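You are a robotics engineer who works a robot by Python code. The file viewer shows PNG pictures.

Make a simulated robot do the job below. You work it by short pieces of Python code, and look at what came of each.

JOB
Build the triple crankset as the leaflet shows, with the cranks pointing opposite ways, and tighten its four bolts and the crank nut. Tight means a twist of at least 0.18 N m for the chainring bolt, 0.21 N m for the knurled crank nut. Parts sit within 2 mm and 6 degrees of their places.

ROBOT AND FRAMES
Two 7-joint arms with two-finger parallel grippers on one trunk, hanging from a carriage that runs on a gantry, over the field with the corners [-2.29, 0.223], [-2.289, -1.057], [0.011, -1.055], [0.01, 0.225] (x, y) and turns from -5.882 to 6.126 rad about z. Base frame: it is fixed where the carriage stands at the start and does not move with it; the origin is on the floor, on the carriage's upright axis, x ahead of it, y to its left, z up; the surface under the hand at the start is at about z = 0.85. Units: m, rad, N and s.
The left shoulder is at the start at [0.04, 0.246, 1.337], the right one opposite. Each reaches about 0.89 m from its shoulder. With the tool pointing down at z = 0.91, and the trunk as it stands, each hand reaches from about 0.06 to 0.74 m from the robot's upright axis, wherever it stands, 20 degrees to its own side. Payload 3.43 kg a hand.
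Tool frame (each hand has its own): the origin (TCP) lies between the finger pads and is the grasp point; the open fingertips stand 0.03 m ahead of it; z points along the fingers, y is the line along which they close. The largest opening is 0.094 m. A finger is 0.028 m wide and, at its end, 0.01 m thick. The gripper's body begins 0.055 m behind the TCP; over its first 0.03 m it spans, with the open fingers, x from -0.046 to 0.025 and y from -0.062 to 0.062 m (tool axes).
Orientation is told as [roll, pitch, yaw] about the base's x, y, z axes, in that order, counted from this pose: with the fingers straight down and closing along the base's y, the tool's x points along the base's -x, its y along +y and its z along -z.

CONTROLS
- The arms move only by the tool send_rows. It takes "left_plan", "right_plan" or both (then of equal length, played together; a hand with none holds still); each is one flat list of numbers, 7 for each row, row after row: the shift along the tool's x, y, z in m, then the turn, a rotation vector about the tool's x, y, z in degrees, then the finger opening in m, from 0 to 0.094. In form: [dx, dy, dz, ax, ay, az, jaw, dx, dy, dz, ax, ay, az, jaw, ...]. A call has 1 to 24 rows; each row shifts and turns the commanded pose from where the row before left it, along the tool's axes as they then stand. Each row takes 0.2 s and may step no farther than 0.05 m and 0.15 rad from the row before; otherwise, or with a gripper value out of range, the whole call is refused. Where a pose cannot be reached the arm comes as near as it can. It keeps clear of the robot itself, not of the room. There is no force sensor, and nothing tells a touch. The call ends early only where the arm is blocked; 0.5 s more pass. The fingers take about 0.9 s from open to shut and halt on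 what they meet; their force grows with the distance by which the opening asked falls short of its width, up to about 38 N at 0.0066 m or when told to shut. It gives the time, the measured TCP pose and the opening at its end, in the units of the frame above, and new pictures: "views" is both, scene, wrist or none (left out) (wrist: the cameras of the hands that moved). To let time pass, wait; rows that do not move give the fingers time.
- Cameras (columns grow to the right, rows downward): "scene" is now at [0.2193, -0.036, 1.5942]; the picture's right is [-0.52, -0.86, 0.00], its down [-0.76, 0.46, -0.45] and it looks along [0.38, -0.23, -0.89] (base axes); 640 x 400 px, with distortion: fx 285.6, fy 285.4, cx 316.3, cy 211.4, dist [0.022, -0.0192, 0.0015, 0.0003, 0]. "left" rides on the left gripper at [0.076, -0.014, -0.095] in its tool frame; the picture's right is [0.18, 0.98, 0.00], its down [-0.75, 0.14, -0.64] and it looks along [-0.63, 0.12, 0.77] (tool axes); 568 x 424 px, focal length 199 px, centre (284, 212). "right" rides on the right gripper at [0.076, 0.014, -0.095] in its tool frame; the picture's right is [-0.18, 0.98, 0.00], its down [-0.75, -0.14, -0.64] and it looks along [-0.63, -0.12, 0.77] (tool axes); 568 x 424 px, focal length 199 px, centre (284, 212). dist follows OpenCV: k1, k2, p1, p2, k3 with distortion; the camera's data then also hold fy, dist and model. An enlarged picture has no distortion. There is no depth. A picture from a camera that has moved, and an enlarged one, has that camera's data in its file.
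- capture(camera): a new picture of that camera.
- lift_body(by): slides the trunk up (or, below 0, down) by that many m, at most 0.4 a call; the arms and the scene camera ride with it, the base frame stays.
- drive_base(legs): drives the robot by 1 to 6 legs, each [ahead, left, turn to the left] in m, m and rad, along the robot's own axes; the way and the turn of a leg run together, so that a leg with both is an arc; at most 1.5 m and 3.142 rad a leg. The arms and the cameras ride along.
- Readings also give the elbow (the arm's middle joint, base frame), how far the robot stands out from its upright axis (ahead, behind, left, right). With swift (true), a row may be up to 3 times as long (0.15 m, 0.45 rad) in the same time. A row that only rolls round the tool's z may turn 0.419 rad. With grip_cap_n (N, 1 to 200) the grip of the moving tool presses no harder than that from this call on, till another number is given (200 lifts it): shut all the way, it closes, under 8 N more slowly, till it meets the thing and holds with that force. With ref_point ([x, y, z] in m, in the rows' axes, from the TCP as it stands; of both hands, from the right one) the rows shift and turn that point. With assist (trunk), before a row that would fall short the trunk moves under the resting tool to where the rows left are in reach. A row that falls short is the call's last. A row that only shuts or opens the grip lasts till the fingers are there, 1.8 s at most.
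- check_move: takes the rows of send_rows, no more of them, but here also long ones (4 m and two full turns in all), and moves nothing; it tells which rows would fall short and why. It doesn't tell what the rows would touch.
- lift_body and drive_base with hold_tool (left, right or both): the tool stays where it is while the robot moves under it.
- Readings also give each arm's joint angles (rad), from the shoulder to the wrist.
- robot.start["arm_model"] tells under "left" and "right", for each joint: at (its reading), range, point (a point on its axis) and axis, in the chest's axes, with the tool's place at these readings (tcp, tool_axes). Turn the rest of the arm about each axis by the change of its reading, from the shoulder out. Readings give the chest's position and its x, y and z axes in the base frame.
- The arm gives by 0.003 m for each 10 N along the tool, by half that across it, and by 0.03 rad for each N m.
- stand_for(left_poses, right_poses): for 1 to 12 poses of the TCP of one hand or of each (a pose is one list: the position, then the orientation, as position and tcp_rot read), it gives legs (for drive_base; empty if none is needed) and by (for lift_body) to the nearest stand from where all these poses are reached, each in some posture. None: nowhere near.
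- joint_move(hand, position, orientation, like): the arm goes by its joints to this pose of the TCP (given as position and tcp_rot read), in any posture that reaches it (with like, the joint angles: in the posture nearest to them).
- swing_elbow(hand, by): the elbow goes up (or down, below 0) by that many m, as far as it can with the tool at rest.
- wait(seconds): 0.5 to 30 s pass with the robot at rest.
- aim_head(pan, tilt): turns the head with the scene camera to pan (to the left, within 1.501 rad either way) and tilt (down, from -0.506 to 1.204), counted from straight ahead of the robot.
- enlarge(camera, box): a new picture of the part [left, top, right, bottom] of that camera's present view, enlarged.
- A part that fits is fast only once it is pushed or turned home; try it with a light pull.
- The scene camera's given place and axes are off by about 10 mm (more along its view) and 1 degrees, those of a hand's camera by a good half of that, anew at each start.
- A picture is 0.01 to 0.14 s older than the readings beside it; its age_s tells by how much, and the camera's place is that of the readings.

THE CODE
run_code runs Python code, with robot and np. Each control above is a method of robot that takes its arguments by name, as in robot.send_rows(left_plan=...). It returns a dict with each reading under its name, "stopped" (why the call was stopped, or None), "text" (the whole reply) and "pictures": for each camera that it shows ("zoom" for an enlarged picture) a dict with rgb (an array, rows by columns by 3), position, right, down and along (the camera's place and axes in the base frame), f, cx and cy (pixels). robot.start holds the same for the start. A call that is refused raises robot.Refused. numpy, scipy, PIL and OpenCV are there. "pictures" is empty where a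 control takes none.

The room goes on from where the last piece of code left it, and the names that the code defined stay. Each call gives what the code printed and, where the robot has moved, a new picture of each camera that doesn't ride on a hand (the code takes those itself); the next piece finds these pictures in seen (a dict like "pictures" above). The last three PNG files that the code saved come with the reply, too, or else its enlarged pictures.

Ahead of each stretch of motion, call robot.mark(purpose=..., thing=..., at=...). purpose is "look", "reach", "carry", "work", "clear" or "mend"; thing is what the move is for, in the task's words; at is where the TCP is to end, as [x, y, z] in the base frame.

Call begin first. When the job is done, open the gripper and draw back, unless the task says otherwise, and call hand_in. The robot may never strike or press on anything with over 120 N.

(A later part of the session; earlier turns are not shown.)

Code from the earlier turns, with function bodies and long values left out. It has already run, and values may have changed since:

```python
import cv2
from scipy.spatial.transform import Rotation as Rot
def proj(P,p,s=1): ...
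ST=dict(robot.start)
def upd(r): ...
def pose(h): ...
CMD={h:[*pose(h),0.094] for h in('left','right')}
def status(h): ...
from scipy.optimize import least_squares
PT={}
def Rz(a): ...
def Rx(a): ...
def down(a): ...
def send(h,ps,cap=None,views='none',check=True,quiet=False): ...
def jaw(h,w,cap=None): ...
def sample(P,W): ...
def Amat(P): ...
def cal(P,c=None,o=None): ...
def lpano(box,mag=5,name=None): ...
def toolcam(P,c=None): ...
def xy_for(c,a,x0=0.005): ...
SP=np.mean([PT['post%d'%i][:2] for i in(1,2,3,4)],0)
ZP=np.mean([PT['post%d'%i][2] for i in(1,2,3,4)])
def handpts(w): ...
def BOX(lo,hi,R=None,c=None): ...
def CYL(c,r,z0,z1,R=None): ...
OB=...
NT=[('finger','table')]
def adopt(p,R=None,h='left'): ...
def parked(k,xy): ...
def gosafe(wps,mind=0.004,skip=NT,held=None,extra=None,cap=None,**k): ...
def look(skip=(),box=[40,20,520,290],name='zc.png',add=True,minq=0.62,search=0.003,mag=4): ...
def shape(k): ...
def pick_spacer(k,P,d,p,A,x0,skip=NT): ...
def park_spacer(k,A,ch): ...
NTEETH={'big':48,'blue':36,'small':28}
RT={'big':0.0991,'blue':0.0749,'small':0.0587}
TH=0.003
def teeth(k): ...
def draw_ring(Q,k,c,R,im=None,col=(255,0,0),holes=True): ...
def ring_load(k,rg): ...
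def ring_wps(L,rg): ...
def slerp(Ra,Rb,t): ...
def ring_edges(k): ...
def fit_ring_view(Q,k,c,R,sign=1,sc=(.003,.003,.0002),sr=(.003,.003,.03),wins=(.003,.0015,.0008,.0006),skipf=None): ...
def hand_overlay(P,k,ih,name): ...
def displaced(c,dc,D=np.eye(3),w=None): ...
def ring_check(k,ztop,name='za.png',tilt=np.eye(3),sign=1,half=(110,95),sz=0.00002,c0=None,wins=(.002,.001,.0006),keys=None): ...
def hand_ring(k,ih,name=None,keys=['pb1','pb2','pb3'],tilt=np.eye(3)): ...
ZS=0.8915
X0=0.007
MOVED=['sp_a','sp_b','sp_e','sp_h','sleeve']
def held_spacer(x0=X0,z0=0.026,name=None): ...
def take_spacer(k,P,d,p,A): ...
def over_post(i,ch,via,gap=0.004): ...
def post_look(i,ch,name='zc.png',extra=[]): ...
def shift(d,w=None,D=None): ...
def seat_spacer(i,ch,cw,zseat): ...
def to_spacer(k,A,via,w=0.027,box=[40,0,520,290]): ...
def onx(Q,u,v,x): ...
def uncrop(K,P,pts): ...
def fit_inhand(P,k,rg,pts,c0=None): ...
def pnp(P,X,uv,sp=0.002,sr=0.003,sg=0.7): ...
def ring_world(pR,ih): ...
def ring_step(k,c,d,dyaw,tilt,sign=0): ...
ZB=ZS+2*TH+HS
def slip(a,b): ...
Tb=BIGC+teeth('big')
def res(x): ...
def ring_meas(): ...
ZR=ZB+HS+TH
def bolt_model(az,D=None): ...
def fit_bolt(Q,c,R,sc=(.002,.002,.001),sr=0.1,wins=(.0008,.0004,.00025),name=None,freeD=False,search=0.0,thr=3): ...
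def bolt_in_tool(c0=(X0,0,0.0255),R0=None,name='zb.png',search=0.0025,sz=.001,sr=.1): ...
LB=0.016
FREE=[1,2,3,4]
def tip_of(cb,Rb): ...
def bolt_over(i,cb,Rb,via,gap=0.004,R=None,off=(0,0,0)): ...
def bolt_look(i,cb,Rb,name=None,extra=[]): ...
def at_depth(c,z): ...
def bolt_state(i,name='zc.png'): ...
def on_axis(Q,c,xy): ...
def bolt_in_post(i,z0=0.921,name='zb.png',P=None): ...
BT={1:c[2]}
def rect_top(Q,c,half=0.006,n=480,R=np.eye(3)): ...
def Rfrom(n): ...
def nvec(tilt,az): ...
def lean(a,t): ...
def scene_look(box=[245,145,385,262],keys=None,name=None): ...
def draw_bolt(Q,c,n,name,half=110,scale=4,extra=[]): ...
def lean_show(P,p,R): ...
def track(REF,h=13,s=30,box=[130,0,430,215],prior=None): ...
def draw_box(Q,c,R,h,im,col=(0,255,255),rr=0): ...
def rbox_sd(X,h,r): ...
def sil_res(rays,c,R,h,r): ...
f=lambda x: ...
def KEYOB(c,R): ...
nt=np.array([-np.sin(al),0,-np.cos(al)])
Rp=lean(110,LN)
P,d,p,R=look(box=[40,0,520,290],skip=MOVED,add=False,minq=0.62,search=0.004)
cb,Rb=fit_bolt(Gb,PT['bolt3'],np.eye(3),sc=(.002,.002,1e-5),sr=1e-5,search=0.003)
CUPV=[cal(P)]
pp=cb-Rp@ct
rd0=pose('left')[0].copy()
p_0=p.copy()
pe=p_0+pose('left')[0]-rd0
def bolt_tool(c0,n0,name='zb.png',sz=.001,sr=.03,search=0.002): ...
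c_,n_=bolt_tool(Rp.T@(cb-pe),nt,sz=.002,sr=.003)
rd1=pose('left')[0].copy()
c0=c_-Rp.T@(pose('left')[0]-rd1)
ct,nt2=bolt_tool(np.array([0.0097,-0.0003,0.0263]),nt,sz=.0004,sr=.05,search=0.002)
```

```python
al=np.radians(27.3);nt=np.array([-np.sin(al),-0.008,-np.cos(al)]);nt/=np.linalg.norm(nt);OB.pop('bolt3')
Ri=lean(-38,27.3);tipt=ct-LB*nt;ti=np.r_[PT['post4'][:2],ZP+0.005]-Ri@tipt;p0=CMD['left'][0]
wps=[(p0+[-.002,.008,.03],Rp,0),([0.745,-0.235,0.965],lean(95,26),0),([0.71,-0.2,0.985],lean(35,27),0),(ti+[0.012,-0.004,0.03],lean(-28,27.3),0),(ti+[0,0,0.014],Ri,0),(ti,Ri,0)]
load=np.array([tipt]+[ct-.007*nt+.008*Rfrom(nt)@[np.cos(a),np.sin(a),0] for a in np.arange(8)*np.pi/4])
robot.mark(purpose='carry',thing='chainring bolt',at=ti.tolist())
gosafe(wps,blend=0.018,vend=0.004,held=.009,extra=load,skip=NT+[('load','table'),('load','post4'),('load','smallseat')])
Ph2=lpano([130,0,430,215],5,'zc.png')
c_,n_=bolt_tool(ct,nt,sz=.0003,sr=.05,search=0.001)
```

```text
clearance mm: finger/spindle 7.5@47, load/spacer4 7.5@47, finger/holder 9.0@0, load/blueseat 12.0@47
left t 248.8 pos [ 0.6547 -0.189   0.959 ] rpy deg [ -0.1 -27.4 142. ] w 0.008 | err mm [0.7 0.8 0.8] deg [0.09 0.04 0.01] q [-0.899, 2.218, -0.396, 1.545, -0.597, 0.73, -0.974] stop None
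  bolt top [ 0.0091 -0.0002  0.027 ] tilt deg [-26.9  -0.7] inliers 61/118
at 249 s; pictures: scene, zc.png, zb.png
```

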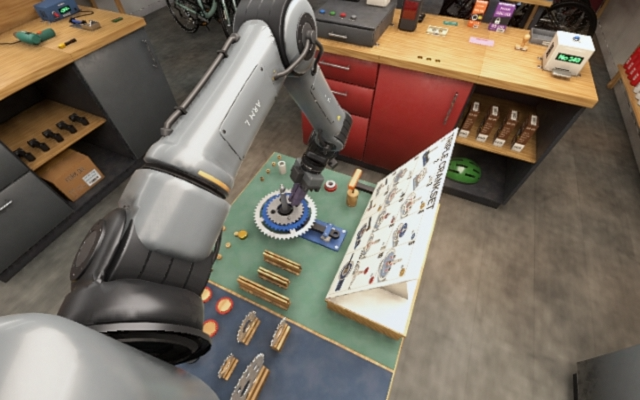

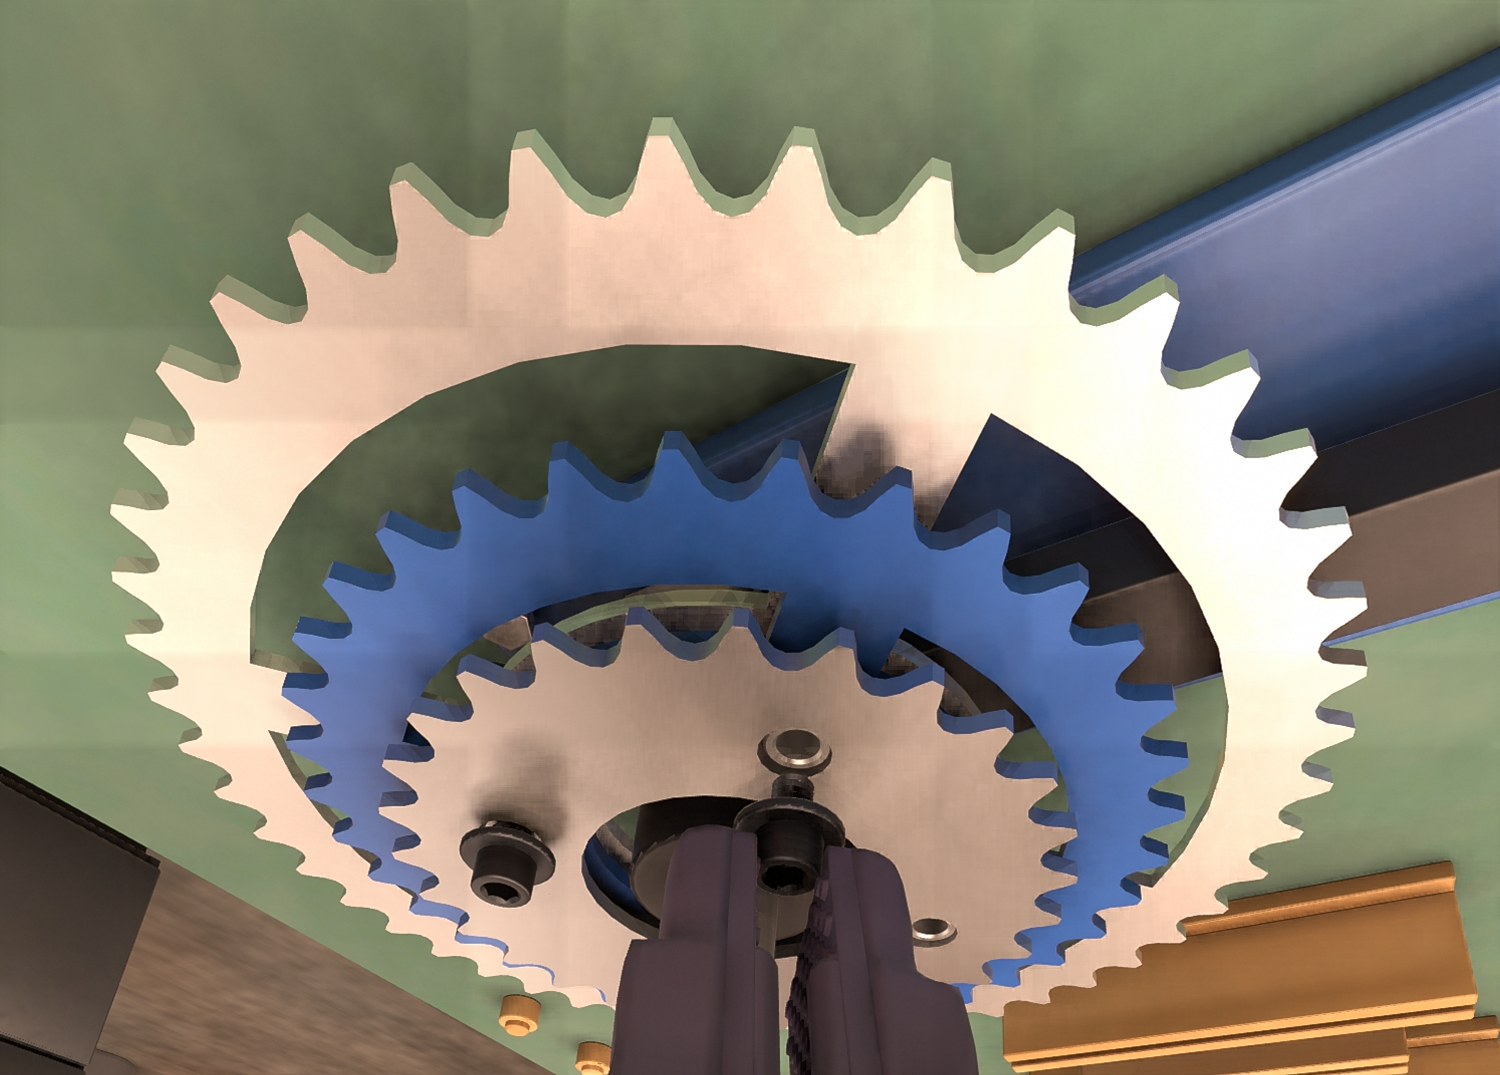

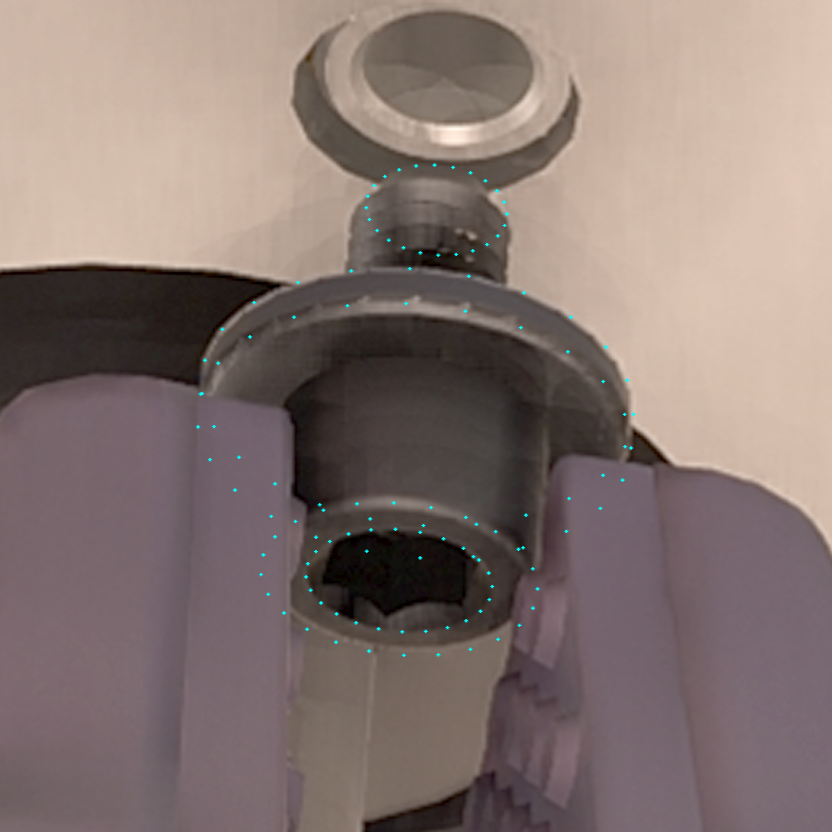

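```python
def teeth_pnp(P,tips,extraX,extraU,kind='big'):
    T=Tb if kind=='big' else np.r_[SP,ZR if kind=='small' else ZB]+teeth(kind);tips=np.array(tips,float)
    pnp(P,np.array(extraX),np.array(extraU,float));uvb=proj(cal(P),T);idx=[int(np.argmin(np.linalg.norm(uvb-t,axis=1))) for t in tips];print(idx)
    X=np.vstack([T[idx],extraX]);return X,pnp(P,X,np.vstack([tips,extraU]))
X,(p,R)=teeth_pnp(Ph2,[(149,695),(126,640),(112,577),(112,510),(126,437),(160,367),(215,297),(295,234),(399,182),(523,148),(659,136),(803,146),(940,178),(1066,230),(1173,297),(1256,372),(1316,455),(1350,528),(1366,603),(1366,671),(1354,731)],[PT['post4'],PT['post3'],np.r_[PT['post1'][:2],BT[1]]],[(797,746),(934,927),(502,888)])
REF=(Ph2,X);nt=np.array([-np.sin(al),-0.004,-np.cos(al)]);ct=np.array([0.009,-0.0002,0.0271])
def lean_show(P,p,R,i,scene=False):
    cw=p+R@ct;nw=R@nt;tw=cw-LB*nw;post=PT['post%d'%i];print('  tip - post mm',((tw-post)*1000).round(2),'tilt',np.degrees(nw[:2]).round(1))
    draw_bolt(cal(P),cw,nw,'zb.png',half=135,scale=3.2,extra=[(post,.0035),(post,.0046)])
    if scene: S,Qs=scene_look();draw_bolt(Qs,cw,nw,'za.png',half=45,scale=9,extra=[(post,.0035)])
    return tw
tw=lean_show(Ph2,p,R,4,True)
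```

```text
true tcp [ 0.6525 -0.1892  0.9584] - cmd mm [-1.47  0.68  0.18] deg [ 0.64 -0.17 -0.07] res px [1.6 3.1 1.2]
[6, 5, 4, 3, 2, 1, 0, 47, 46, 45, 44, 43, 42, 41, 40, 39, 38, 37, 36, 35, 34]
  true tcp [ 0.6523 -0.1885  0.9584] - cmd mm [-1.64  1.37  0.19] deg [-0.21 -0.14  0.02] res px [2.3 0.5 0.6 1.  1.4 0.7 0.5 0.2 1.  1.3 0.7 0.4 1.7 1.4 0.1 0.5 4.7 0.6 0.6 0.6 1.3 1.3 4.1 4.6]
  tip - post mm [-1.48  1.15  5.17] tilt [0.  0.4]
  scene off [ 0.3  1.2  0.4 -0.1  0.2  0.5]
  marks {'pb4': 0.1, 'hole': 0.2, 'spin': 0.2, 't1': 0.0, 't2': 0.1, 't3': 0.1, 't4': 0.1, 'keyh': 0.2}
at 249 s; pictures: zb.png, za.png
```

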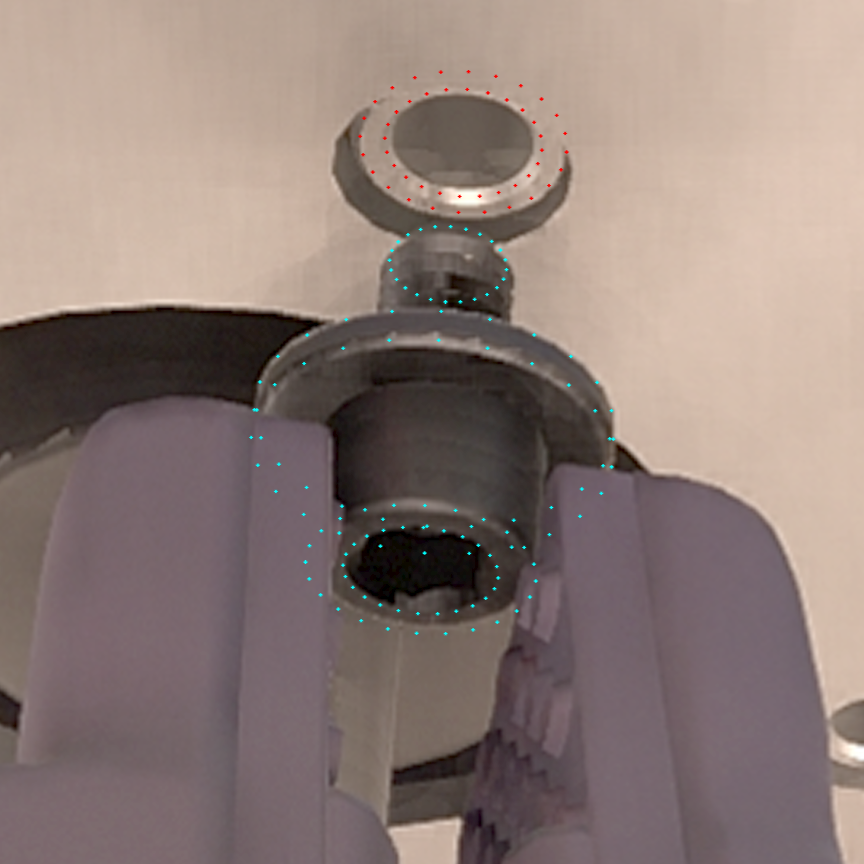

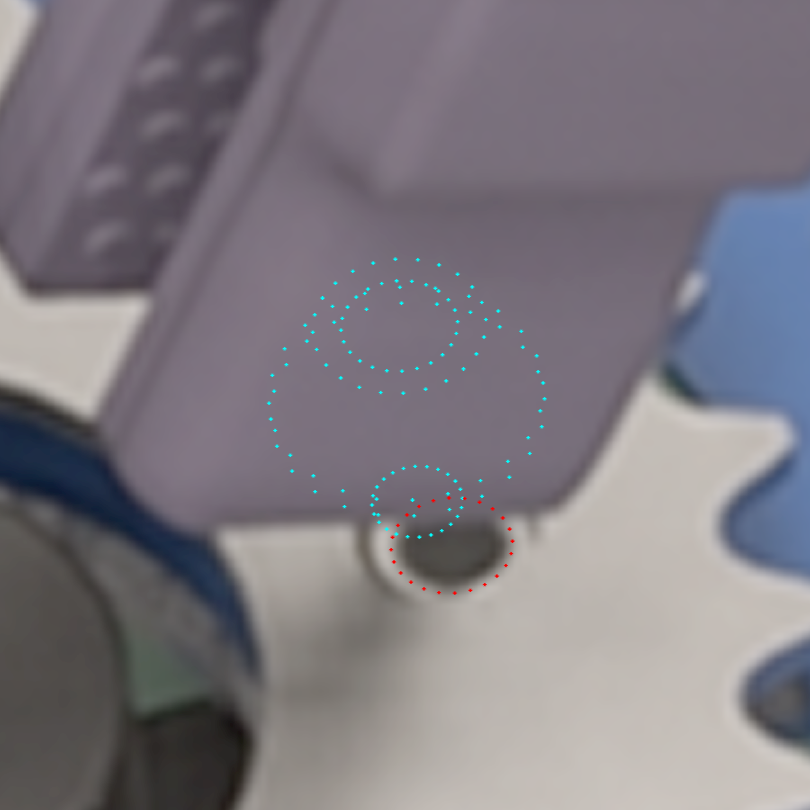

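```python
send('left',[shift([.0012,-.0009,-z]) for z in(.0012,.0028,.004)])
P1,(p,R)=track(REF);tw=lean_show(P1,p,R,4)
```

```text
left t 249.6 pos [ 0.6552 -0.1902  0.9535] rpy deg [  0.  -27.2 142.1] w 0.008 | err mm [ 0.   0.5 -0.7] deg [-0.09 -0.11  0.09] q [-0.918, 2.215, -0.38, 1.534, -0.593, 0.728, -0.97] stop None
  true tcp [ 0.6532 -0.1897  0.9541] - cmd mm [-1.98  1.03 -0.11] deg [-0.25 -0.15  0.03] res px [0.3 0.  0.1 0.1 0.1 0.1 0.1 0.1 0.2 0.1 0.2 0.3 0.2 0.2 0.1 0.1 0.2 0.1 0.2 0.2 0.3 1.6 0.4]
  tip - post mm [-0.6  -0.12  0.86] tilt [-0.   0.4]
at 250 s; pictures: scene, zb.png
```

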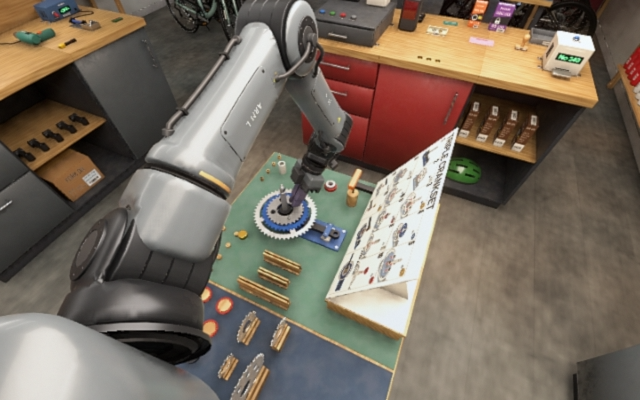

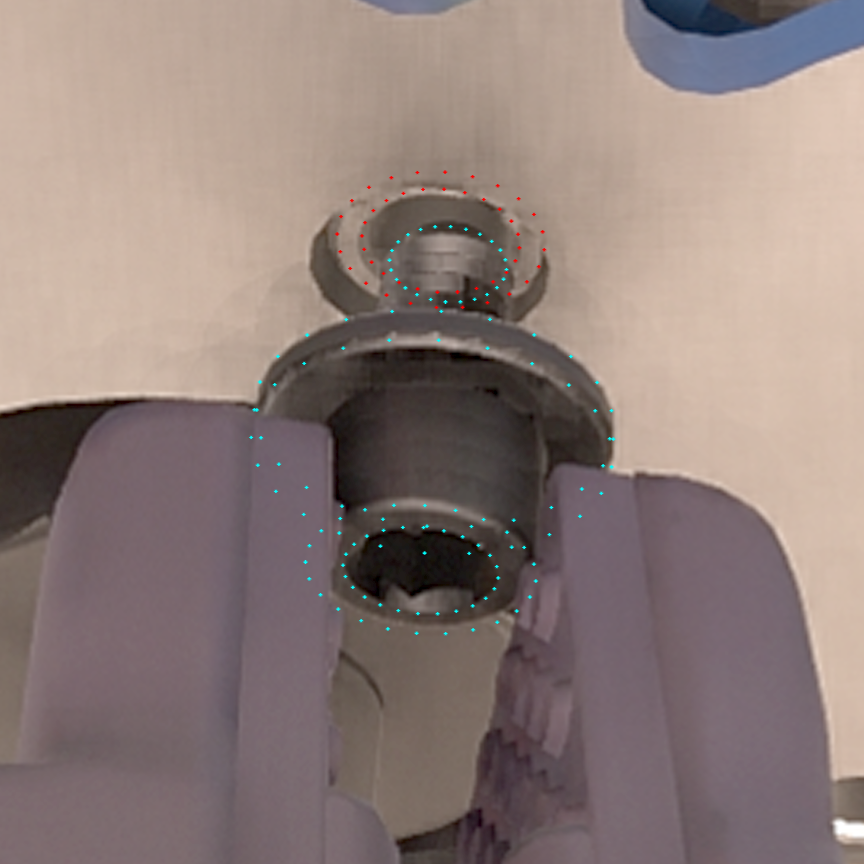

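```python
send('left',[shift([.0005,.0001,-z]) for z in(.0006,.002,.0035,.0049)])
P1,(p,R)=track(REF);tw=lean_show(P1,p,R,4)
```

```text
left t 250.5 pos [ 0.6557 -0.1898  0.9479] rpy deg [ -0.1 -27.3 142. ] w 0.008 | err mm [ 0.   0.8 -1.4] deg [ 0.06 -0.01  0.01] q [-0.939, 2.211, -0.368, 1.524, -0.59, 0.726, -0.967] stop None
  true tcp [ 0.6535 -0.1894  0.9492] - cmd mm [-2.15  1.2  -0.09] deg [-0.23 -0.16  0.06] res px [0.4 0.4 0.6 0.1 0.2 0.2 0.1 0.2 0.4 0.3 0.2 0.4 0.5 0.2 0.1 0.1 0.1 0.1 0.4 0.3 0.2 0.2]
  tip - post mm [-0.27  0.16 -4.02] tilt [-0.   0.4]
at 250 s; pictures: scene, zb.png
```

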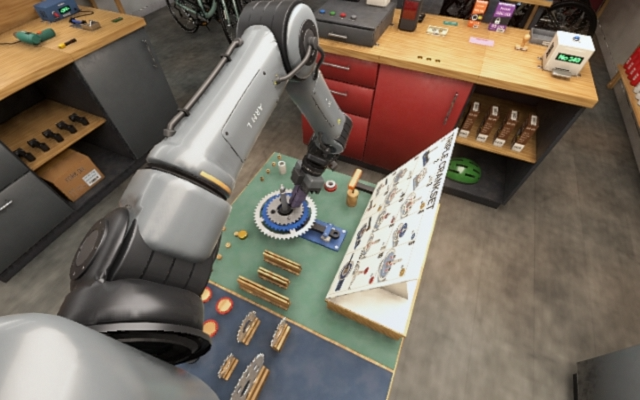

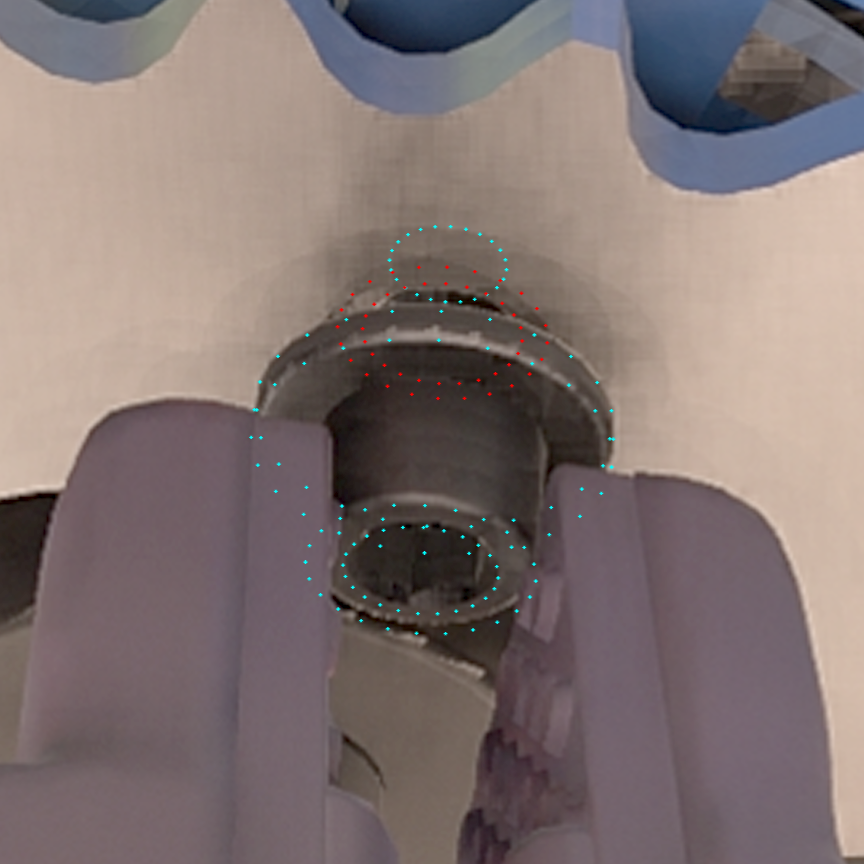

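```python
robot.mark(purpose='clear',thing='chainring bolt',at=[0.68,-0.2,0.99])
jaw('left',0.019);FREE.remove(4);OB['b4']=CYL(PT['post4'],.008,ZR,0.921)
P1,(p,R)=track(REF);adopt(p);_,_,c=bolt_in_post(4,P=P1,name='zd.png');BT[4]=c[2];assert abs(c[2]-0.9207)<0.001
A=15;tg=xy_for(PT['bolt2'],A,X0);p0,Rc,_=CMD['left']
robot.mark(purpose='reach',thing='chainring bolt',at=[*tg.tolist(),0.892])
gosafe([(p0+[.004,-.003,.018],Rc,.019),([0.71,-0.195,0.985],lean(-15,16),.022),([*(tg-[.008,.003]),0.955],lean(A-3,2),.022),([*tg,0.935],down(A),.022),([*tg,0.912],down(A),.022)],blend=0.015,skip=NT+[('finger','b4'),('finger','smallseat'),('finger','post4')])
P,d,p,R=look(box=[40,0,520,290],skip=MOVED,add=False,minq=0.7,name=None)
G=lpano([255,125,315,185],6);G['off']=P['off'];Gb=cal(G)
cb,Rb=fit_bolt(Gb,PT['bolt2'],np.eye(3),sc=(.002,.002,1e-5),sr=1e-5,search=0.003,name='zb.png')
```

```text
left t 251.2 pos [ 0.6562 -0.1892  0.9455] rpy deg [ -0.1 -27.3 142.1] w 0.0192 | err mm [ 0.5  1.4 -3.8] deg [ 0.06 -0.01  0.07] q [-0.942, 2.21, -0.365, 1.522, -0.588, 0.724, -0.967] stop None
  true tcp [ 0.6535 -0.1894  0.9481] - cmd mm [-2.11  1.25 -1.22] deg [-0.21 -0.16  0.05] res px [0.6 0.7 0.1 0.  0.1 0.1 0.  0.2 0.4 0.3 0.5 0.9 0.4 0.2 0.1 0.1 0.1 0.1 0.3 0.3 0.3 0.3]
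  bolt top [ 0.6505 -0.1869  0.921 ] tilt deg [ 0.7 -0.2] inliers 81/118 
  head top z 0.9210 off axis mm [0.04 0.06]
  clearance mm: finger/spindle 9.9@0, finger/bolt2 14.2@23, finger/spacer4 15.3@0, finger/blueseat 19.7@0
left t 254.0 pos [ 0.7807 -0.1715  0.9124] rpy deg [   0.3   -0.1 -165. ] w 0.0221 | err mm [ 2.3 -1.6  0.4] deg [-0.36  0.02 -0.01] q [-0.911, 1.841, -0.133, 1.187, -0.574, 0.496, -0.335] stop None
cupA [2. 1.] [ 9.13 16.45] q0.98 | cupB [1.7 0.6] [8.67] q1.00 | crhole [1.6 1.6] [6.76] q0.98 | keyh [2.1 2.1] [18.] q0.77 | 
  true tcp [ 0.7793 -0.1722  0.9124] - cmd mm [ 0.93 -2.34  0.43] deg [-0.23 -0.09 -0.04] n 4
  bolt top [ 0.7842 -0.1682  0.8672] tilt deg [ 0. -0.] inliers 90/118
at 254 s; pictures: scene, zd.png, za.png, zb.png
```

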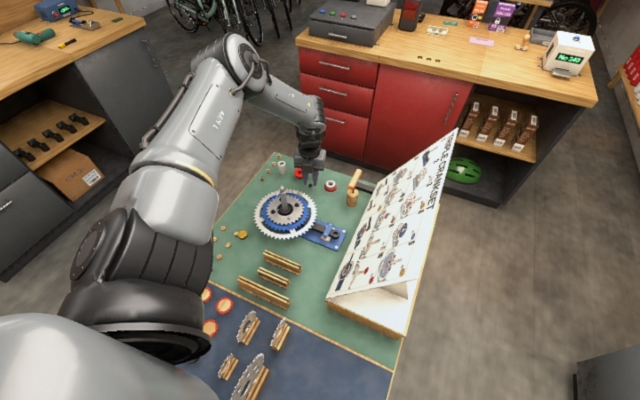

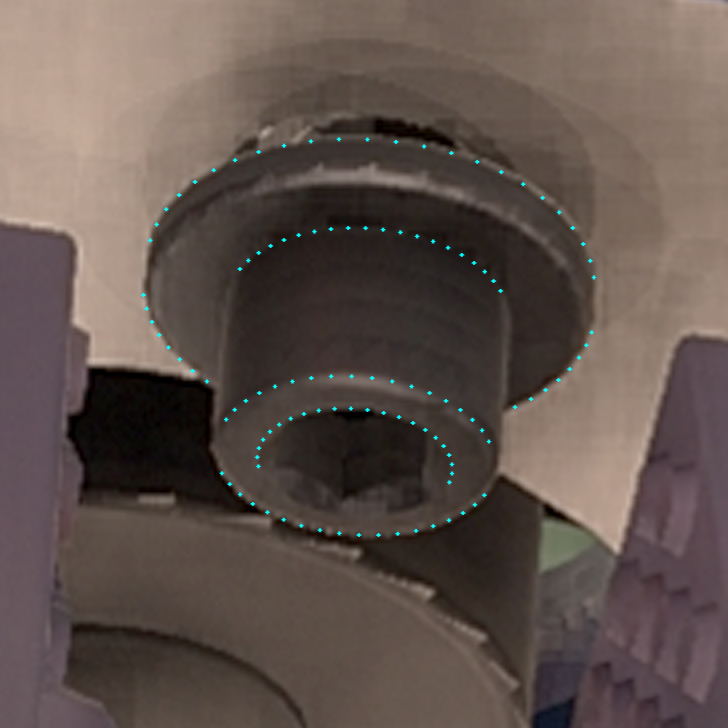

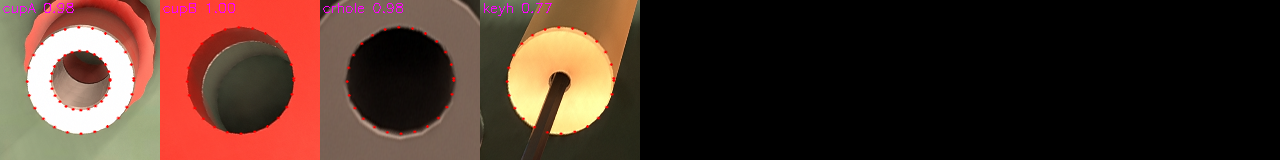

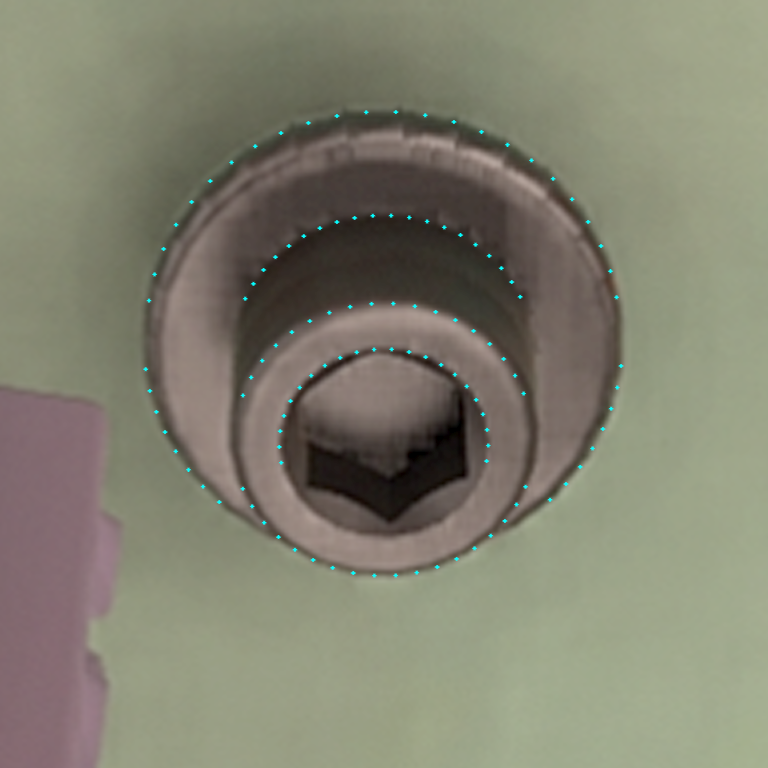

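```python
CUPV.append(cal(P));PT['bolt2']=cb;adopt(p);rd0=pose('left')[0].copy();p_0=p.copy()
pp=np.r_[xy_for(cb,A,X0),0.8922]
gosafe([(pp,down(A),0.022)],vend=0.004,skip=NT+['bolt2'],mind=0.002)
pe=p_0+pose('left')[0]-rd0;print('by reading',down(A).T@(cb-pe))
cb_t,Rb_t=bolt_in_tool(sz=.003,sr=.005)
P,d,p,R=look(box=[40,0,520,290],skip=MOVED,add=False,minq=0.7,name=None);print('by marks',R.T@(cb-p))
```

```text
clearance mm: finger/cupA 23.5@0, finger/cupB 25.6@5, finger/bigseat 34.8@5, bump/blueseat 52.3@5
left t 254.9 pos [ 0.778  -0.1683  0.8913] rpy deg [   0.2   -0.1 -165.1] w 0.0221 | err mm [ 0.6  1.7 -0.9] deg [-0.25  0.05 -0.13] q [-1.058, 1.843, -0.047, 1.166, -0.508, 0.496, -0.3] stop None
by reading [0.0075 0.0012 0.0241]
  bolt top [0.0074 0.0013 0.0263] tilt deg [-1.2  0.1] inliers 81/118 
cupA [2.5 0.6] [ 9.17 16.48] q0.97 | cupB [2.1 0.4] [8.69] q1.00 | 
  true tcp [ 0.7757 -0.1692  0.8915] - cmd mm [-1.72  0.76 -0.66] deg [-0.2   0.01 -0.11] n 2
by marks [0.0085 0.0011 0.0243]
at 255 s; pictures: scene, zb.png, za.png
```

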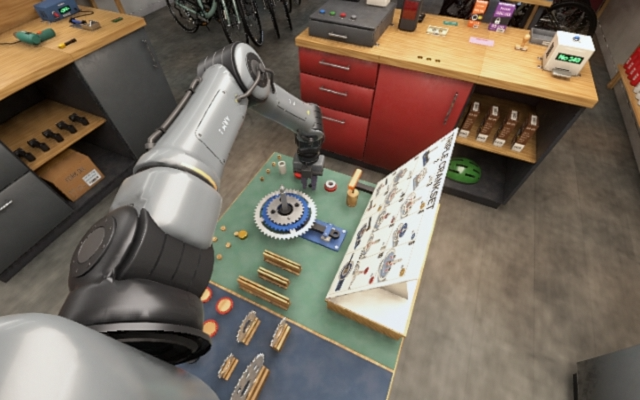

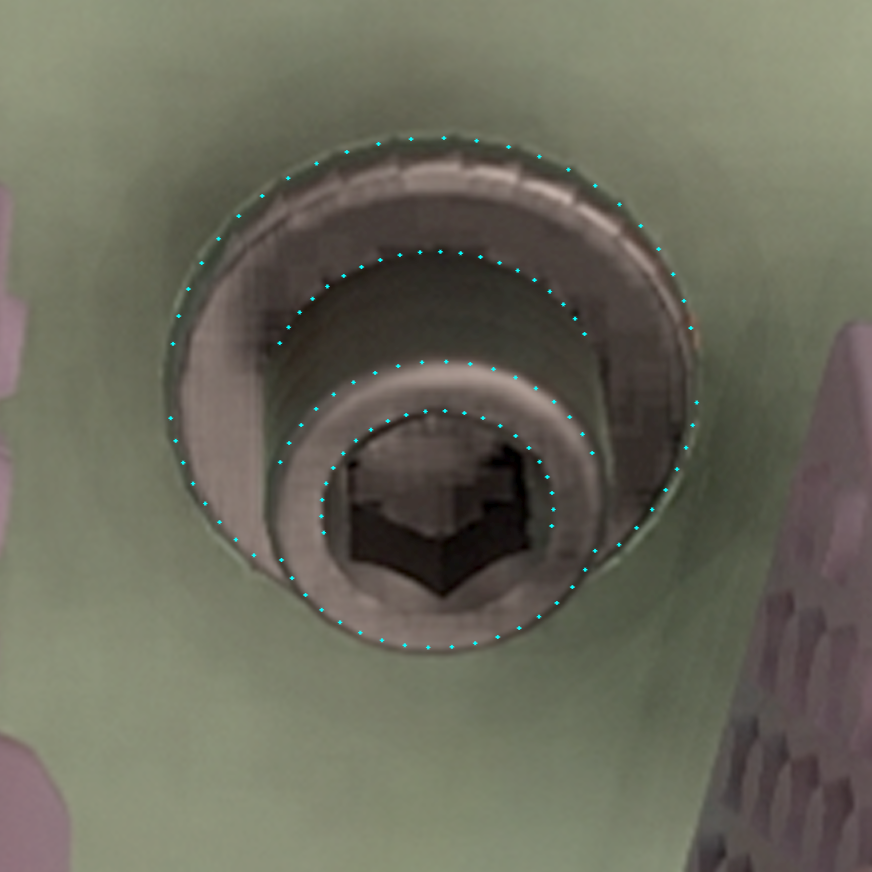

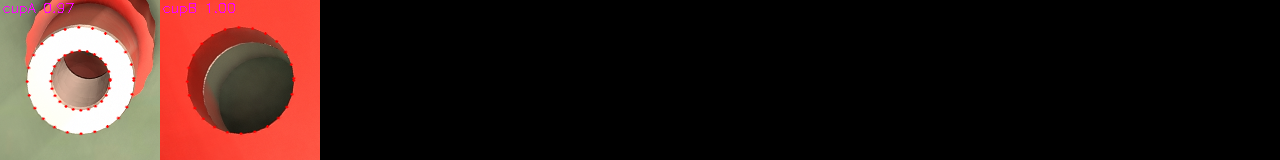

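```python
Rc=down(A);rd1=pose('left')[0].copy();cpre=R.T@(cb-p)
send('left',[shift(Rc@[0,.001,-.0004],0.022),shift(Rc@[0,.001,-.0004],0.0)],cap=13,check=False)
if ST['left_width']>0.012: upd(robot.wait(seconds=0.6));status('left')
assert 0.007<ST['left_width']<0.011
P,d,p,R=look(box=[40,0,520,290],skip=MOVED,add=False,minq=0.7,name=None);cpre=R.T@(cb-p);print('by marks',cpre)
cb_t,Rb_t=bolt_in_tool(c0=cpre*[1,0,1],sz=.0003,search=0.0015,name='zd.png');cb_t=at_depth(cb_t,cpre[2]);print(cb_t)
assert np.abs(Rb_t[:2,2]).max()<0.07
OB.pop('bolt2');p0=CMD['left'][0]
bolt_over(3,cb_t,Rb_t,[(np.r_[p0[:2],0.935],down(A),0),([0.73,-0.2,0.98],down(25),0),([0.64,-0.235,0.995],down(50),0),([0.595,-0.205,0.99],down(64),0)],gap=0.0045)
P=lpano([130,0,430,215],5,'zc.png')
```

```text
left t 256.6 pos [ 0.7785 -0.1708  0.8908] rpy deg [   0.3   -0.1 -165.1] w 0.0089 | err mm [ 0.8  0.2 -1.8] deg [-0.36  0.02 -0.13] q [-1.063, 1.845, -0.044, 1.164, -0.506, 0.496, -0.298] stop None
cupA [2.9 0.3] [ 9.1  16.37] q0.93 | cupB [ 2.5 -0.7] [8.63] q1.00 | 
  true tcp [ 0.7764 -0.1705  0.8918] - cmd mm [-1.26  0.48 -0.84] deg [-0.22 -0.03 -0.12] n 2
by marks [ 0.0081 -0.0003  0.0245]
  bolt top [ 0.0081 -0.0001  0.0244] tilt deg [-0.4  1.9] inliers 78/118 
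[ 0.0081 -0.0001  0.0245]
  clearance mm: body/spindle 9.2@23, load/blueseat 11.5@23, body/thread 13.6@22, finger/smallseat 14.5@23
left t 259.4 pos [ 0.5947 -0.1929  0.9543] rpy deg [   0.1    0.1 -114. ] w 0.0089 | err mm [0.6 1.7 0.3] deg [ 0.08 -0.1  -0.08] q [0.094, 2.025, -1.07, 2.03, -0.541, 0.061, 0.754] stop None
at 259 s; pictures: scene, za.png, zd.png, zc.png
```

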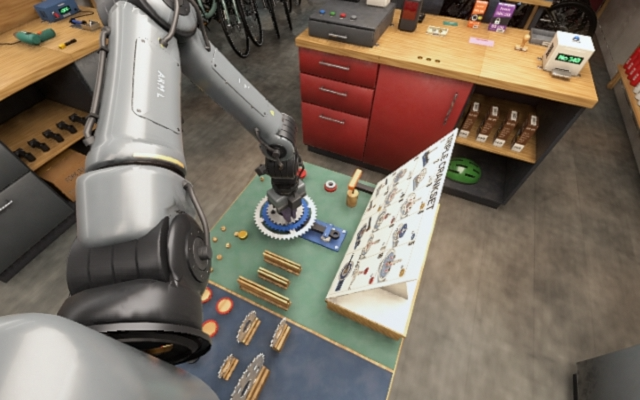

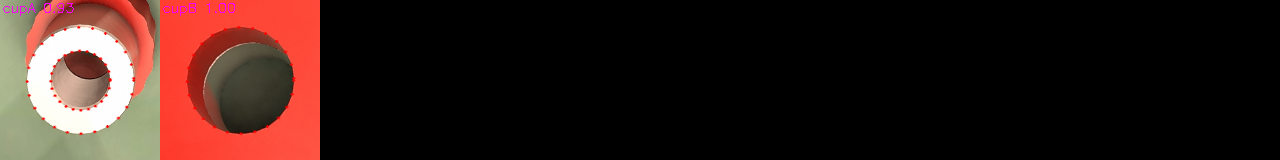

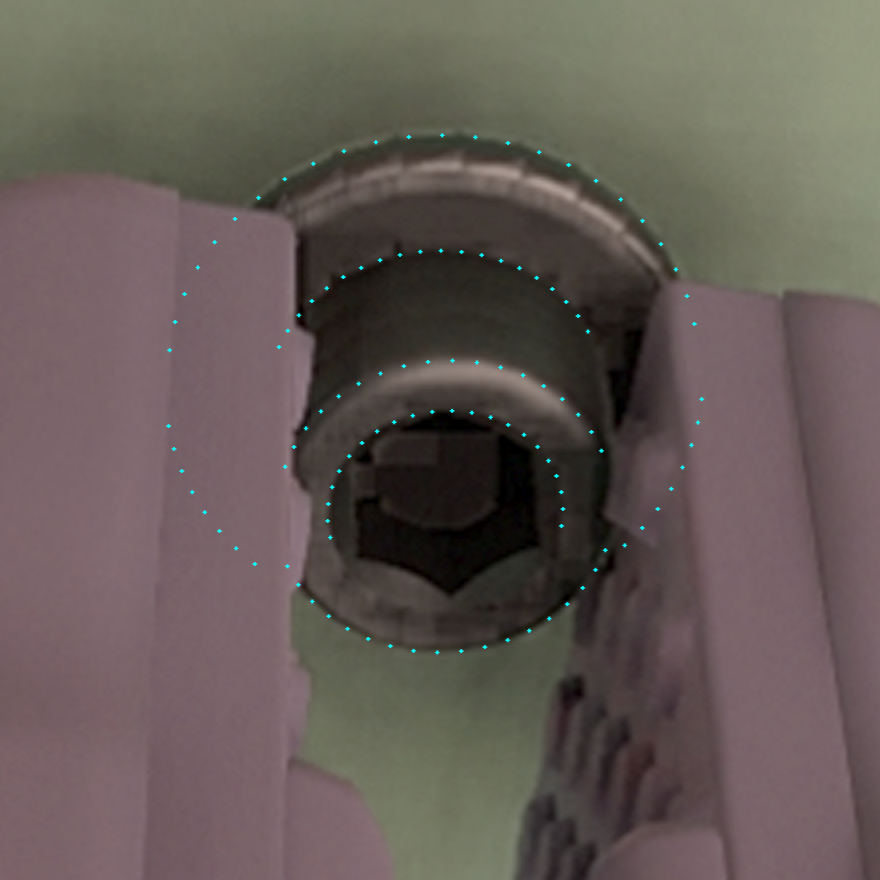

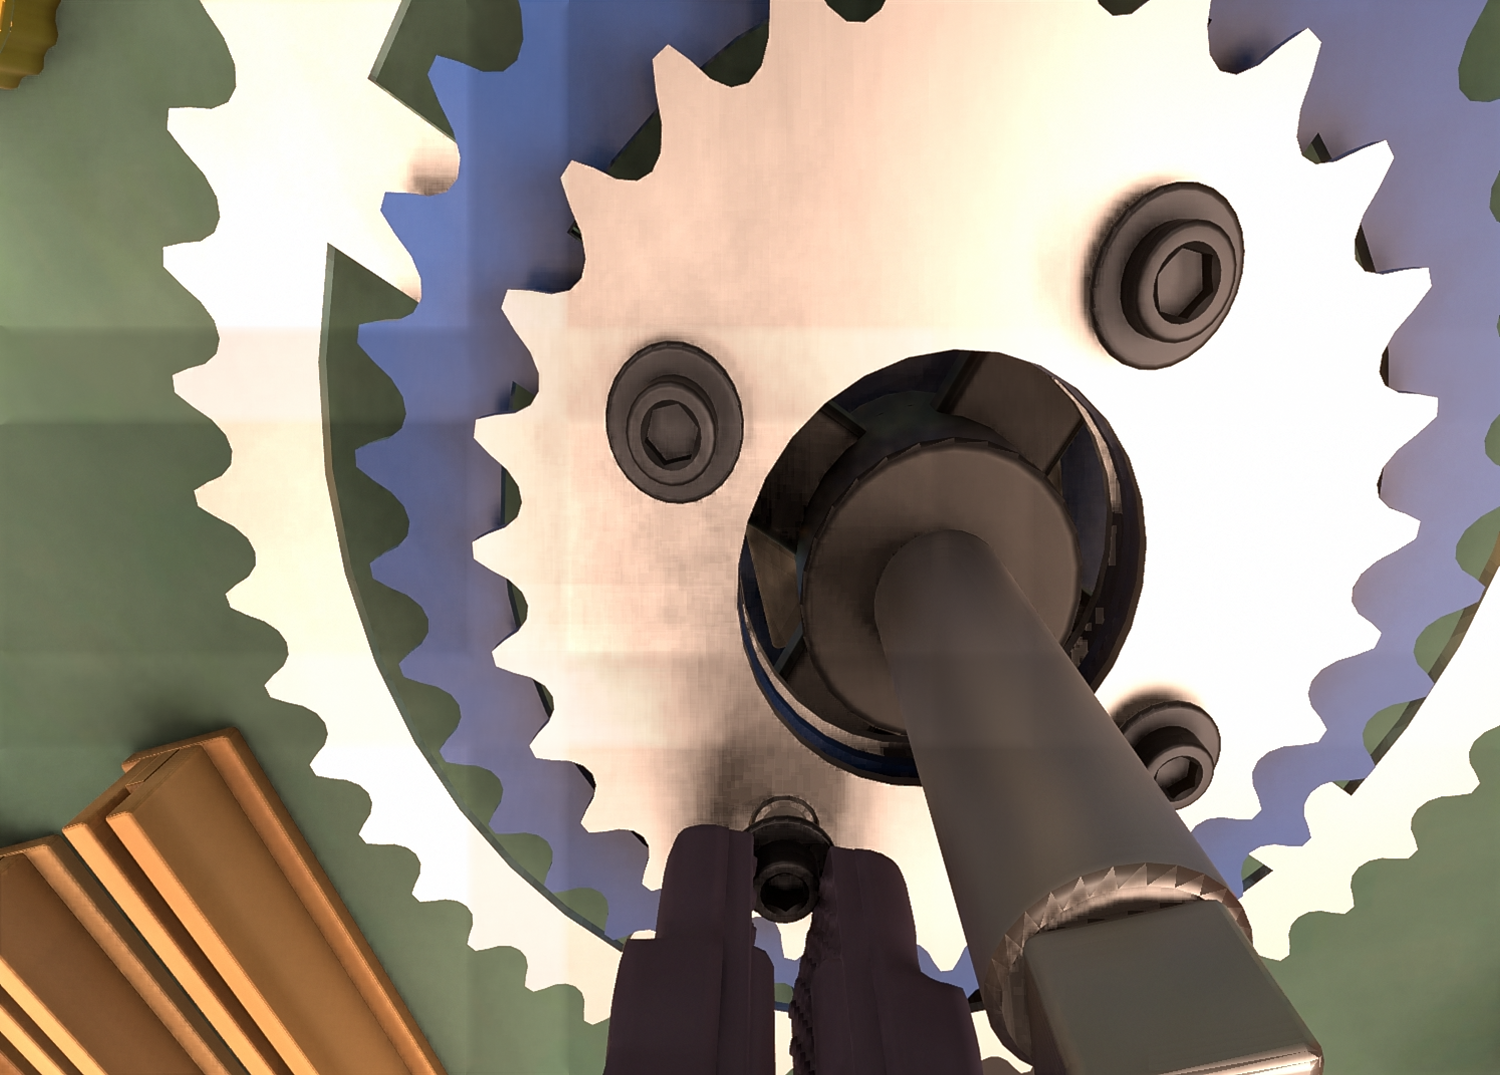

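```python
def bolt_marks(P,ids,search=0.003):
    X=[];U=[];Q=cal(P)
    for j in ids:
        c0=np.r_[PT['post%d'%j][:2],BT[j]];c,_=fit_bolt(Q,c0,np.eye(3),sc=(.003,.003,1e-5),sr=1e-5,search=search);X.append(c0);U.append(proj(Q,c))
    return np.array(X),np.array(U)
BT={1:.9208,2:.9208,4:.9208}
X,U=bolt_marks(P,[1,2,4]);p,R=pnp(P,X,U,sp=.0012,sr=.002);Q=cal(P)
RZ={'small':ZR,'big':ZS+TH};PROF={}
for k in RZ:
    n=NTEETH[k];a=np.radians(np.arange(0,360,360/n/24));rr=np.linspace(RT[k]-.010,RT[k]+.002,121)
    W=np.stack([SP[0]+np.cos(a)[:,None]*rr,SP[1]+np.sin(a)[:,None]*rr,np.full((len(a),len(rr)),RZ[k])],-1);uv=proj(Q,W)
    ok=(uv>5).all((1,2))&(uv[...,0]<1495).all(1)&(uv[...,1]<820).all(1);g=sample(Q,W).mean(-1);dg=g[:,:-2]-g[:,2:];r_=rr[1:-1][dg.argmax(1)];ok&=dg.max(1)>12
    ph=np.arange(len(a))%24;prof=np.array([np.median(r_[ok&(ph==j)]) for j in range(24)]);PROF[k]=prof;print(k,ok.sum(),(prof*1000).round(1))
import matplotlib;print('mpl')
```

```text
bolt top [ 0.652  -0.132   0.9208] tilt deg [0. 0.] inliers 64/118 
  bolt top [ 0.5985 -0.1322  0.9208] tilt deg [-0. -0.] inliers 81/118 
  bolt top [ 0.652  -0.1854  0.9208] tilt deg [-0.  0.] inliers 50/118 
  true tcp [ 0.5935 -0.1938  0.9537] - cmd mm [-0.66  0.89 -0.27] deg [ 0.08 -0.16 -0.15] res px [0.3 0.4 0.6]
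small 340 [53.1 53.2 53.3 53.5 53.8 54.4 54.9 56.  57.  57.9 58.8 59.1 59.2 59.2 59.  58.  57.2 56.1 55.2 54.5 53.9 53.5 53.4 53.2]
big 188 [93.  93.1 93.2 93.5 94.  94.5 95.1 96.2 97.3 98.1 99.  98.9 98.9 98.9 98.3 97.4 96.3 95.3 94.5 94.  93.4 93.2 93.1 93. ]
Traceback (most recent call last):
  File "code133", line 14, in <module>
    import matplotlib;print('mpl')
    ^^^^^^^^^^^^^^^^^
ModuleNotFoundError: No module named 'matplotlib'
at 259 s; pictures: none, as the robot has not moved
```

```python
def outline(k):
    n=NTEETH[k];pr=PROF[k];pr=(pr+np.r_[pr[0],pr[:0:-1]])/2;a=np.arange(n*24)*2*np.pi/n/24;r_=np.tile(pr,n);X=np.stack([r_*np.cos(a),r_*np.sin(a),0*a],1)
    T=np.roll(X,-1,0)-np.roll(X,1,0);T/=np.linalg.norm(T,axis=1)[:,None];N=np.stack([-T[:,1],T[:,0],0*a],1)   # into the metal
    sel=np.isin(np.arange(len(a))%24,[0,3,8,9,15,16,21]);return X[sel],N[sel]
OUT={k:outline(k) for k in RZ};RP={k:np.zeros(3) for k in RZ}
def ring_pts(k):
    X,N=OUT[k];D=Rz(np.degrees(RP[k][2]));return X@D.T+np.r_[SP+RP[k][:2],RZ[k]],N@D.T
def edge_hits(Q,W,N,win,thr=12):
    uv=proj(Q,W);H,Wd=Q['rgb'].shape[:2];vis=((W-Q['position'])@Q['along']>0.02)&(uv>8).all(1)&(uv[:,0]<Wd-8)&(uv[:,1]<H-8);W,N=W[vis],N[vis]
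    if not len(W): return W,np.zeros((0,2)),np.zeros((0,2))
    d=max(np.linalg.norm(W.mean(0)-Q['position'])/Q['f']*.9,.00012);t=np.linspace(-win,win,31);S=W[:,None]+t[None,:,None]*N[:,None]
    v=(sample(Q,S+d*N[:,None])-sample(Q,S-d*N[:,None])).mean(-1);kk=v.argmax(1);n=np.arange(len(W));ok=(kk>0)&(kk<30)&(v[n,kk]>thr);kk=np.clip(kk,1,29)
    y0,y1,y2=v[n,kk-1],v[n,kk],v[n,kk+1];o=t[kk]+.5*(y0-y2)/(y0-2*y1+y2-1e-9)*(t[1]-t[0])
    uv=proj(Q,W+o[:,None]*N);tg=proj(Q,W+1e-4*np.cross([0,0,1.],N))-proj(Q,W);nn=np.stack([-tg[:,1],tg[:,0]],1);nn/=np.linalg.norm(nn,axis=1)[:,None]
    return W[ok],uv[ok],nn[ok]
for k in RZ:
    for win in(.001,.0005):
        W,uv,nn=edge_hits(Q,*ring_pts(k),win);c0=np.r_[SP+RP[k][:2],RZ[k]]
        s=least_squares(lambda x:((proj(Q,c0+np.r_[x[:2],0]+(W-c0)@Rz(np.degrees(x[2])).T)-uv)*nn).sum(1),np.zeros(3),loss='cauchy',x_scale=.001);RP[k]+=s.x
    print(k,(RP[k][:2]*1000).round(2),np.degrees(RP[k][2]).round(2),len(W),np.median(np.abs(s.fun)).round(2))
def ring_locate(P,off=None,wins=(.003,.002,.001,.0005),quiet=False):
    x=np.zeros(6) if off is None else np.array(off);Wa=np.vstack([ring_pts(k)[0] for k in RZ]);Na=np.vstack([ring_pts(k)[1] for k in RZ])
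    P['flt']=cv2.GaussianBlur(P['rgb'].astype(np.float32),(0,0),0.7)
    for win in wins:
        Q=cal(P,None,x);W,uv,nn=edge_hits(Q,Wa,Na,win);sg=max(.6,win/6*Q['f']/np.linalg.norm(W.mean(0)-Q['position']))
        s=least_squares(lambda o:np.r_[((proj(cal(P,None,o),W)-uv)*nn).sum(1)/sg,o/np.repeat([.003,.003],3)*3],x,loss='cauchy',x_scale=.001);x=s.x
    P['off']=x;Q=cal(P);e=np.abs(s.fun[:-6])*sg
    if P['cam']=='scene': print('  scene off',(x*1000).round(1),'edges',(e<1).sum());return Q
    T=toolcam(P);R=Amat(Q)@Amat(T).T;p=Q['position']-R@T['position'];c=CMD['left']
    if not quiet: print('  true tcp',p,'- cmd mm',((p-c[0])*1000).round(2),'deg',np.degrees(Rot.from_matrix(R@c[1].T).as_rotvec()).round(2),'edges %d/%d'%((e<1.5).sum(),len(e)))
    return p,R
p,R=ring_locate(P)
def bolt_look(i,cb,Rb,P=None,name=None):
    P=P or lpano([130,0,430,215],5,name);p,R=ring_locate(P)
    tw=p+R@tip_of(cb,Rb);post=PT['post%d'%i];print('  tip - post mm',((tw-post)*1000).round(2),'bolt tilt',np.degrees((R@Rb[:,2])[:2]).round(1))
    draw_bolt(cal(P),p+R@cb,R@Rb[:,2],'zb.png',half=110,scale=3.5,extra=[(post,.00353),(post,.00458)]);return P,p,R,tw
c2,R2=bolt_in_tool(c0=cb_t,R0=Rb_t,sz=.0003,search=0.001,name=None);print(at_depth(c2,cb_t[2]))
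P,p,R,tw=bolt_look(3,cb_t,Rb_t,P)
```

```text
small [0.09 0.17] 0.08 137 0.51
big [0.09 0.31] 0.04 118 0.29
  true tcp [ 0.5934 -0.1938  0.9539] - cmd mm [-0.74  0.84 -0.15] deg [ 0.15 -0.22 -0.14] edges 255/256
  bolt top [ 0.0081 -0.0001  0.0245] tilt deg [-1.4  2.1] inliers 63/118 
[ 0.0081 -0.0001  0.0245]
  true tcp [ 0.5934 -0.1938  0.9539] - cmd mm [-0.74  0.84 -0.15] deg [ 0.15 -0.22 -0.14] edges 255/256
  tip - post mm [-0.56  0.94  4.35] bolt tilt [ 1.4 -1.3]
at 259 s; pictures: zb.png
```

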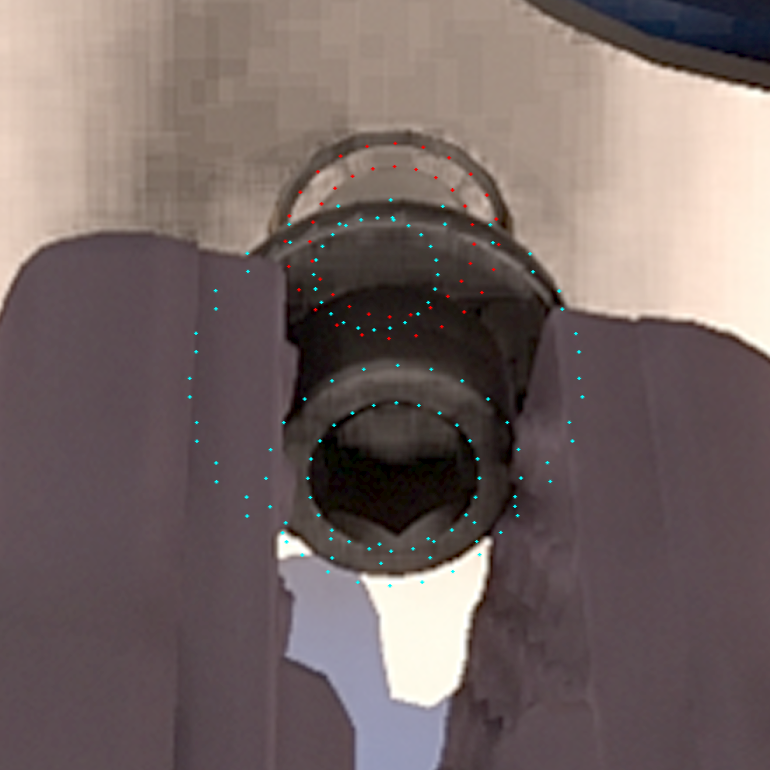

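```python
send('left',[shift([.0004,-.0007,-z]) for z in(.001,.0023,.0033)])
P,p,R,tw=bolt_look(3,cb_t,Rb_t);e=PT['post3']-tw
if np.linalg.norm(e[:2])<0.0008:
    dz=0.0042-e[2];send('left',[shift([*e[:2]*.6,-dz*t]) for t in(.15,.45,.75,1)])
    c2,R2=bolt_in_tool(c0=cb_t,R0=Rb_t,sz=.0003,search=0.0015,name='zc.png');print('moved in hand',(at_depth(c2,cb_t[2])-cb_t)*1000)
    P,p,R,tw=bolt_look(3,cb_t,R2)
```

```text
left t 260.4 pos [ 0.5955 -0.1928  0.9499] rpy deg [  -0.1    0.2 -114.2] w 0.0089 | err mm [ 1.   2.5 -0.8] deg [ 0.23 -0.04 -0.31] q [0.091, 2.014, -1.07, 2.023, -0.539, 0.056, 0.75] stop None
  true tcp [ 0.5941 -0.1939  0.9501] - cmd mm [-0.45  1.49 -0.57] deg [ 0.16 -0.24 -0.16] edges 249/250
  tip - post mm [0.15 0.9  0.63] bolt tilt [ 1.3 -1.3]
at 260 s; pictures: scene, zb.png
```

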